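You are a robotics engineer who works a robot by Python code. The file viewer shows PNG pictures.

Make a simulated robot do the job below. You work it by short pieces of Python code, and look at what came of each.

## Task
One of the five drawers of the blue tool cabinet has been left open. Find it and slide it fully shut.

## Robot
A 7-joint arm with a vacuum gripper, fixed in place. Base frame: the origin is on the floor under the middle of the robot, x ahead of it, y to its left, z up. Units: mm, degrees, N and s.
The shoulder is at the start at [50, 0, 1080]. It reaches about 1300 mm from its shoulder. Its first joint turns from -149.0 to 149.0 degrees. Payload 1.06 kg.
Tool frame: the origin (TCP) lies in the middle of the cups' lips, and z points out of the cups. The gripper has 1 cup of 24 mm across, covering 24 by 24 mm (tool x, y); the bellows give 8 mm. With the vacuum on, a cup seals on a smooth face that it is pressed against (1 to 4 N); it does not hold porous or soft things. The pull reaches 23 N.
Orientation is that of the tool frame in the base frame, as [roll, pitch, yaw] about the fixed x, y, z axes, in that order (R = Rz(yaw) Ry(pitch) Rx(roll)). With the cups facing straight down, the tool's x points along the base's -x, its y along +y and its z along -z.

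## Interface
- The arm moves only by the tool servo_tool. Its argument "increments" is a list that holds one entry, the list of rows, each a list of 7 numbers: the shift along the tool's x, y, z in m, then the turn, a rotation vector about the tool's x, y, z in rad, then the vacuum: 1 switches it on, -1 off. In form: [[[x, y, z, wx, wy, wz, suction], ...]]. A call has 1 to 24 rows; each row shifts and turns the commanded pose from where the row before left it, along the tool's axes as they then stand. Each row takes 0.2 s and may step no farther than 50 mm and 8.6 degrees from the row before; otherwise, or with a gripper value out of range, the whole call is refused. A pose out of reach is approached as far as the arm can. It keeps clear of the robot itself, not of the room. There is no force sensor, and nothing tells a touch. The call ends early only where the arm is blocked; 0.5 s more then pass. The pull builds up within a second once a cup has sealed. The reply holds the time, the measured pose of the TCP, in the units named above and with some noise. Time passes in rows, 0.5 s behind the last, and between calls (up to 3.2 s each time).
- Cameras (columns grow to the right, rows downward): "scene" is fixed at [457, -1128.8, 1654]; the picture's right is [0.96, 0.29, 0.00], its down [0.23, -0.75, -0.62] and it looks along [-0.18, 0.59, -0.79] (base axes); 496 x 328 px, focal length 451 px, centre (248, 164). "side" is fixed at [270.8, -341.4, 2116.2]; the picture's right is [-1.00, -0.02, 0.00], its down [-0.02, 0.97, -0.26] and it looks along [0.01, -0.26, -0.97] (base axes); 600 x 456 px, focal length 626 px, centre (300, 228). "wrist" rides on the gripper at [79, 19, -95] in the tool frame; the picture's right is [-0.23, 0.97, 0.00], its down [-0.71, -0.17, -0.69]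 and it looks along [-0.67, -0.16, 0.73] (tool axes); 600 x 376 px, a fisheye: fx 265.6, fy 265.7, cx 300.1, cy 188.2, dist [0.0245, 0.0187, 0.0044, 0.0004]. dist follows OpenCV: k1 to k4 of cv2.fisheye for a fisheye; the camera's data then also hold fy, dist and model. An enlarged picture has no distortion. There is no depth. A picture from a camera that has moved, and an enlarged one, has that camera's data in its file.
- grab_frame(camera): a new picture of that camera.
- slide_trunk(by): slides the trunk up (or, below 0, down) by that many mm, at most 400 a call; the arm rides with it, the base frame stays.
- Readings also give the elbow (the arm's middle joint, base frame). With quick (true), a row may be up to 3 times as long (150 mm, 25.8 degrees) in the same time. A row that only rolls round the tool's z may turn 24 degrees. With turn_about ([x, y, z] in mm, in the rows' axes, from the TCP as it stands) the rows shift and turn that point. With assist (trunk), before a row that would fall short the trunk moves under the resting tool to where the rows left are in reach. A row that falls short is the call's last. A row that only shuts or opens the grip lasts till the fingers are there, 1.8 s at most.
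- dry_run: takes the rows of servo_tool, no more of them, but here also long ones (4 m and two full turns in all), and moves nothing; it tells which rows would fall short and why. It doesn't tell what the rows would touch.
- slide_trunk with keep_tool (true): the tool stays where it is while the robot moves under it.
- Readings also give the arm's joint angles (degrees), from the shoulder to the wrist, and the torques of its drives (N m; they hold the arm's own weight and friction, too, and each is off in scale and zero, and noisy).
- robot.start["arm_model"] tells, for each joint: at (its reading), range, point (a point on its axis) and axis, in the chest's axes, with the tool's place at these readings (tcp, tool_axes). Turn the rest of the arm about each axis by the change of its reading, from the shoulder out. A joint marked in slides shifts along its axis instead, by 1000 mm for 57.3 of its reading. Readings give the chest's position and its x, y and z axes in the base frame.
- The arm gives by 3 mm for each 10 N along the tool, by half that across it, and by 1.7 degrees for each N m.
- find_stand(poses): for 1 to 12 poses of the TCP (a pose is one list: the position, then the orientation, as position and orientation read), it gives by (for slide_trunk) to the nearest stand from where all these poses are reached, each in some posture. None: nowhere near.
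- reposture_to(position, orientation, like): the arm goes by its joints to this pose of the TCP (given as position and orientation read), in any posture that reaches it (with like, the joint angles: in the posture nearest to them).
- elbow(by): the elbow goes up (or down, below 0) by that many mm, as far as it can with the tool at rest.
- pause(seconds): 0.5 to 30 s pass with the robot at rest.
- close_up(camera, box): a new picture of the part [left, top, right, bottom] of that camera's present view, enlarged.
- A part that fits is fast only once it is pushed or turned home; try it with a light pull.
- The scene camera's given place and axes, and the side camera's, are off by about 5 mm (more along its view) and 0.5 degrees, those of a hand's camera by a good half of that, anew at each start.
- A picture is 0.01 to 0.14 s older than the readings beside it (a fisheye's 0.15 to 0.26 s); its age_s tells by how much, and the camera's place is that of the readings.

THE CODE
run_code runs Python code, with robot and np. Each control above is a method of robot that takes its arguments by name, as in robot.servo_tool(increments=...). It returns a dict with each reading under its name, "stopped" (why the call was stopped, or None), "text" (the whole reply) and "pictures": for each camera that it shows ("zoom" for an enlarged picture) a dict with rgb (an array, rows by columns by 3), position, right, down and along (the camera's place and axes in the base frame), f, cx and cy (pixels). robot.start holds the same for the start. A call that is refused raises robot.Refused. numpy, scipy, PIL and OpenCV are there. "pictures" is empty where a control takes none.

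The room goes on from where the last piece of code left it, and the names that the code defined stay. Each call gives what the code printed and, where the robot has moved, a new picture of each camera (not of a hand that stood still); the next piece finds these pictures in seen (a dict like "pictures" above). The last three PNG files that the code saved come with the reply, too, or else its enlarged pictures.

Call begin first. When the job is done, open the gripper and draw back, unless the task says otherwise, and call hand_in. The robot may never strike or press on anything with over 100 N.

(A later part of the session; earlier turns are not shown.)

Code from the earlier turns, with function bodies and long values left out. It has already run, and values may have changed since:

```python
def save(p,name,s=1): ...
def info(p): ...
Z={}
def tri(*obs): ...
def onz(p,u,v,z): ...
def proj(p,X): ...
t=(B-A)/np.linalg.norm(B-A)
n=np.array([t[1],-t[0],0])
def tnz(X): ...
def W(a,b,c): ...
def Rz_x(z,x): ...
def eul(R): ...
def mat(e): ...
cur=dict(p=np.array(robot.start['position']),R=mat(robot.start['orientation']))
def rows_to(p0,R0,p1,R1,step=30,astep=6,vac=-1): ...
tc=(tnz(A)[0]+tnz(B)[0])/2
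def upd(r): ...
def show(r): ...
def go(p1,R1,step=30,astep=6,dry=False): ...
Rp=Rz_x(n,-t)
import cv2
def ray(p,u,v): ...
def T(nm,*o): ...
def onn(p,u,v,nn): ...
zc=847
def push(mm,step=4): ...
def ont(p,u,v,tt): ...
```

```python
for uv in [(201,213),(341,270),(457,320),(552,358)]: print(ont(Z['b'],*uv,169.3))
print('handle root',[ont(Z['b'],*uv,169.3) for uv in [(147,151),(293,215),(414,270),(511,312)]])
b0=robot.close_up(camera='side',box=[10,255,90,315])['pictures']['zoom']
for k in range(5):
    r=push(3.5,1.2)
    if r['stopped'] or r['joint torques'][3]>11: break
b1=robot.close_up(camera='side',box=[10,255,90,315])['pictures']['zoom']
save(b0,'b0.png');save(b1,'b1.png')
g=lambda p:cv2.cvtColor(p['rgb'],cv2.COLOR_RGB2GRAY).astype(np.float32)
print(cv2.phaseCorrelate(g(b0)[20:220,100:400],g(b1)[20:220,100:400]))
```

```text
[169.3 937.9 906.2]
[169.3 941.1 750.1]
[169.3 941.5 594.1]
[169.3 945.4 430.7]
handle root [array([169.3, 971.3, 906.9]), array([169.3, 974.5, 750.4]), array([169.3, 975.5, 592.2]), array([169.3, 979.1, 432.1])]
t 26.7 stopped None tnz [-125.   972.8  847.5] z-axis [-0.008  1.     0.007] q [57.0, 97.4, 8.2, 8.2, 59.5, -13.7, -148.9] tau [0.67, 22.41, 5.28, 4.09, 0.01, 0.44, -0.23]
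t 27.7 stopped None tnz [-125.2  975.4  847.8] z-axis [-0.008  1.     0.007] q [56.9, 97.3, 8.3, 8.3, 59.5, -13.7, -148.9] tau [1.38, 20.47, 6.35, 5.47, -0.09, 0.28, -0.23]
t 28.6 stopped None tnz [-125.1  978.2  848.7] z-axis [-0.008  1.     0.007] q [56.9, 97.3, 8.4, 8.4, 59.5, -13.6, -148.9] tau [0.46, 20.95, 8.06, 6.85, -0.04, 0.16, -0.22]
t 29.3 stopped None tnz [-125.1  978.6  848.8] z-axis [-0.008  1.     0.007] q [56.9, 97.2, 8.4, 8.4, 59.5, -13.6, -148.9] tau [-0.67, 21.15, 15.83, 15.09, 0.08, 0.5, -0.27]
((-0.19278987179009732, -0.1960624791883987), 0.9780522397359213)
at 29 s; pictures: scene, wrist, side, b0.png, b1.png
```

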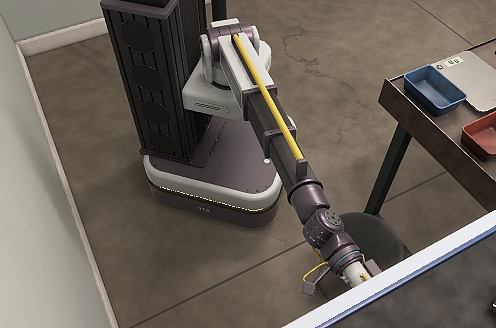

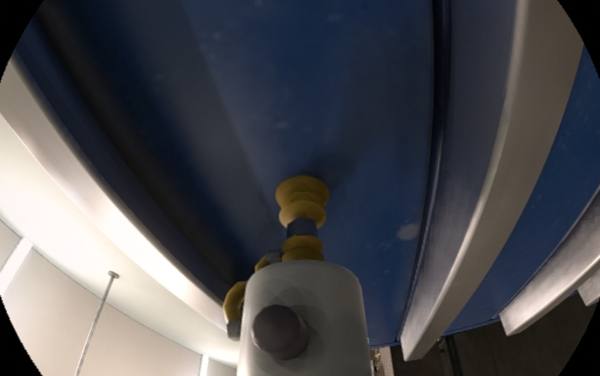

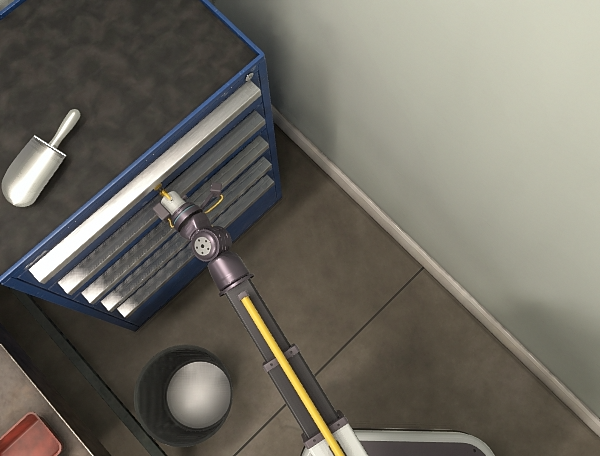

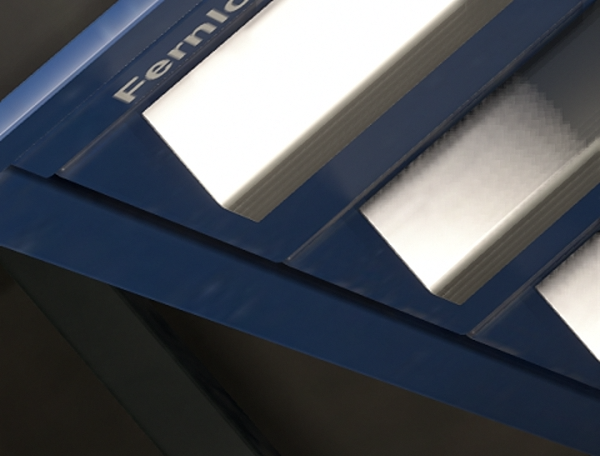

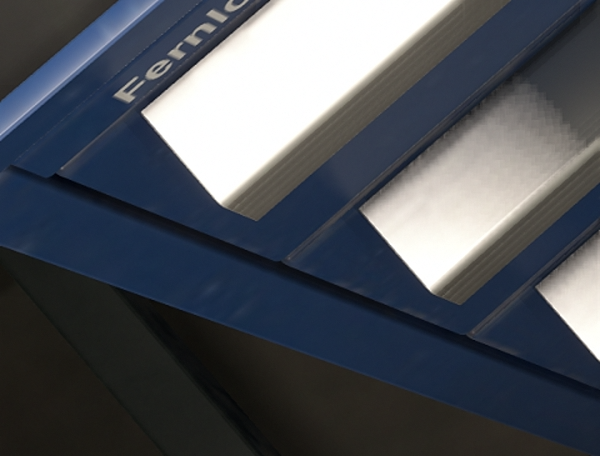

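```python
r=push(-24,3)
r=push(-190,20)
r=robot.pause(seconds=3);upd(r);show(r)
b2=robot.close_up(camera='side',box=[10,255,90,315])['pictures']['zoom'];save(b2,'b2.png')
print(cv2.phaseCorrelate(g(b1)[20:220,100:400],g(b2)[20:220,100:400]))
save(robot.close_up(camera='side',box=[0,40,330,345])['pictures']['zoom'],'all.png',1.5)
save(robot.close_up(camera='wrist',box=[220,60,520,340])['pictures']['zoom'],'w3.png')
```

```text
t 31.4 stopped None tnz [-126.1  959.7  847.1] z-axis [-0.004  1.     0.005] q [57.2, 97.4, 7.9, 7.9, 59.8, -13.9, -149.2] tau [2.14, 22.81, 2.53, 1.53, 0.15, 0.3, -0.3]
t 33.8 stopped None tnz [-126.1  769.3  847.4] z-axis [-0.008  1.     0.005] q [61.3, 99.9, 2.7, 2.7, 60.0, -18.8, -148.7] tau [1.77, 16.9, 4.62, 2.95, 0.2, 0.39, -0.29]
t 36.8 stopped None tnz [-125.8  770.1  846.9] z-axis [-0.004  1.     0.005] q [61.3, 99.9, 2.7, 2.7, 60.0, -18.8, -148.7] tau [1.93, 17.07, 4.08, 2.87, 0.09, 0.41, -0.26]
((-0.012267578198418505, -0.001240193620319019), 1.01694830010732)
at 37 s; pictures: scene, wrist, side, b2.png, all.png, w3.png
```

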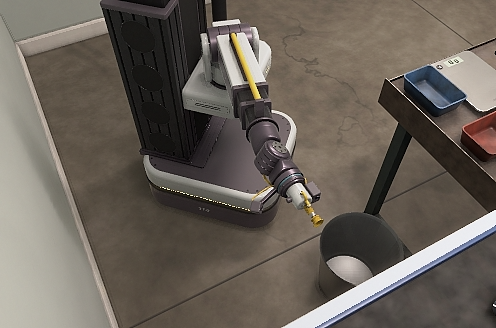

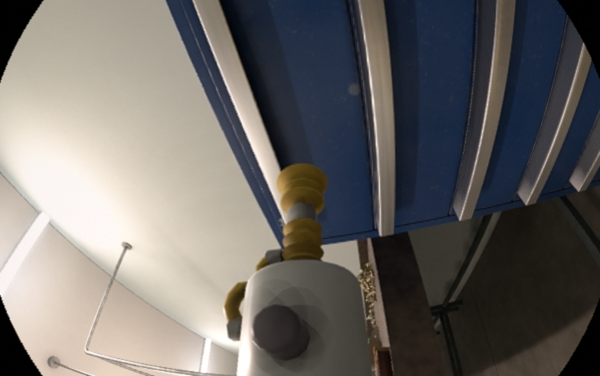

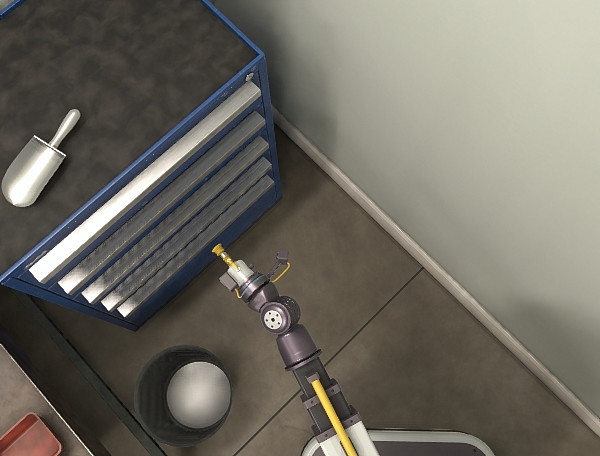

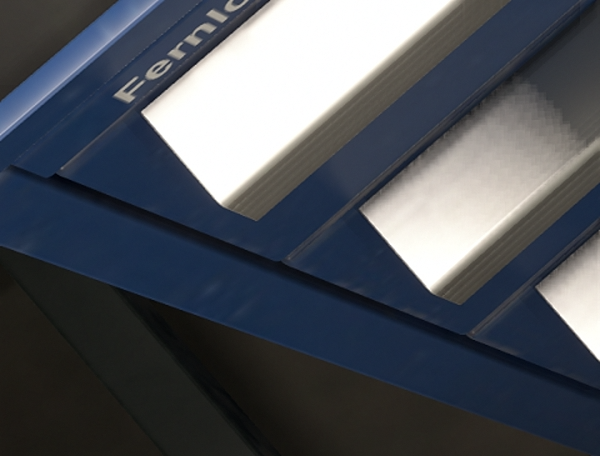

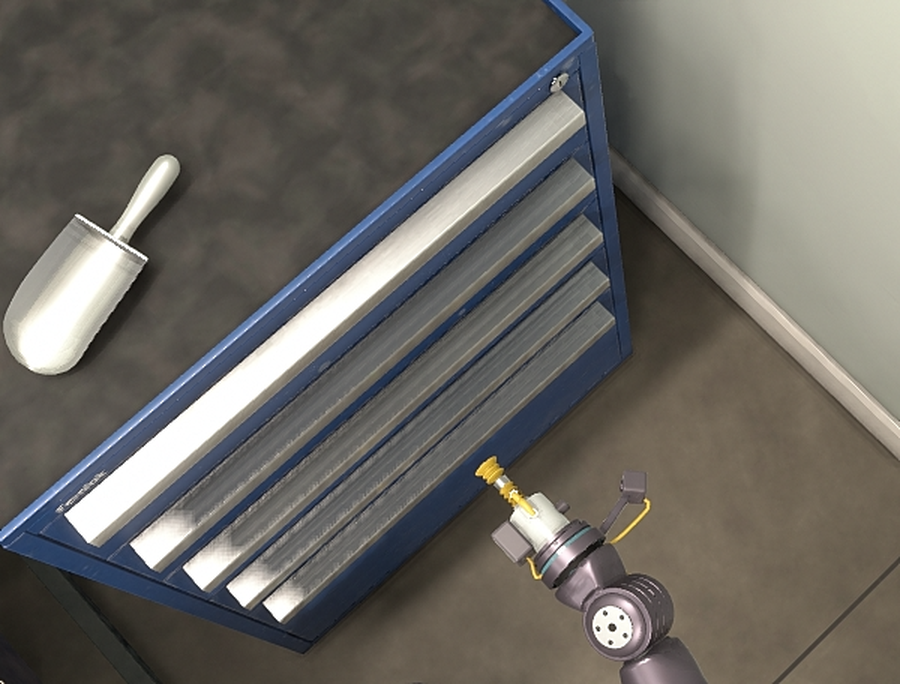

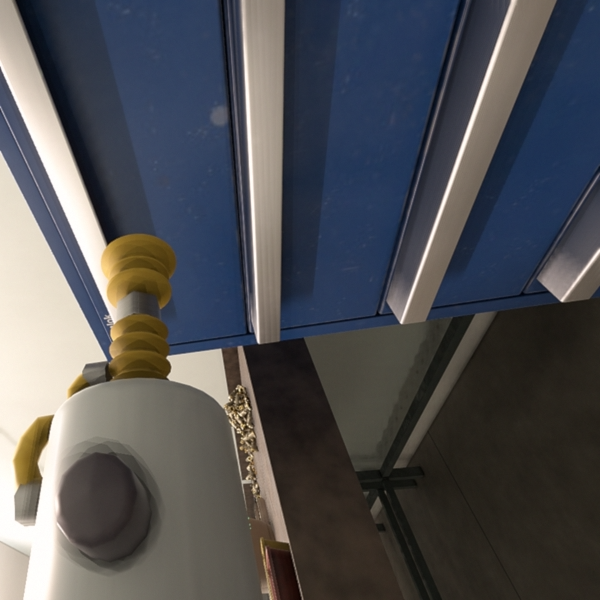

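Request:
hand_in()

```text
Handed in.
```

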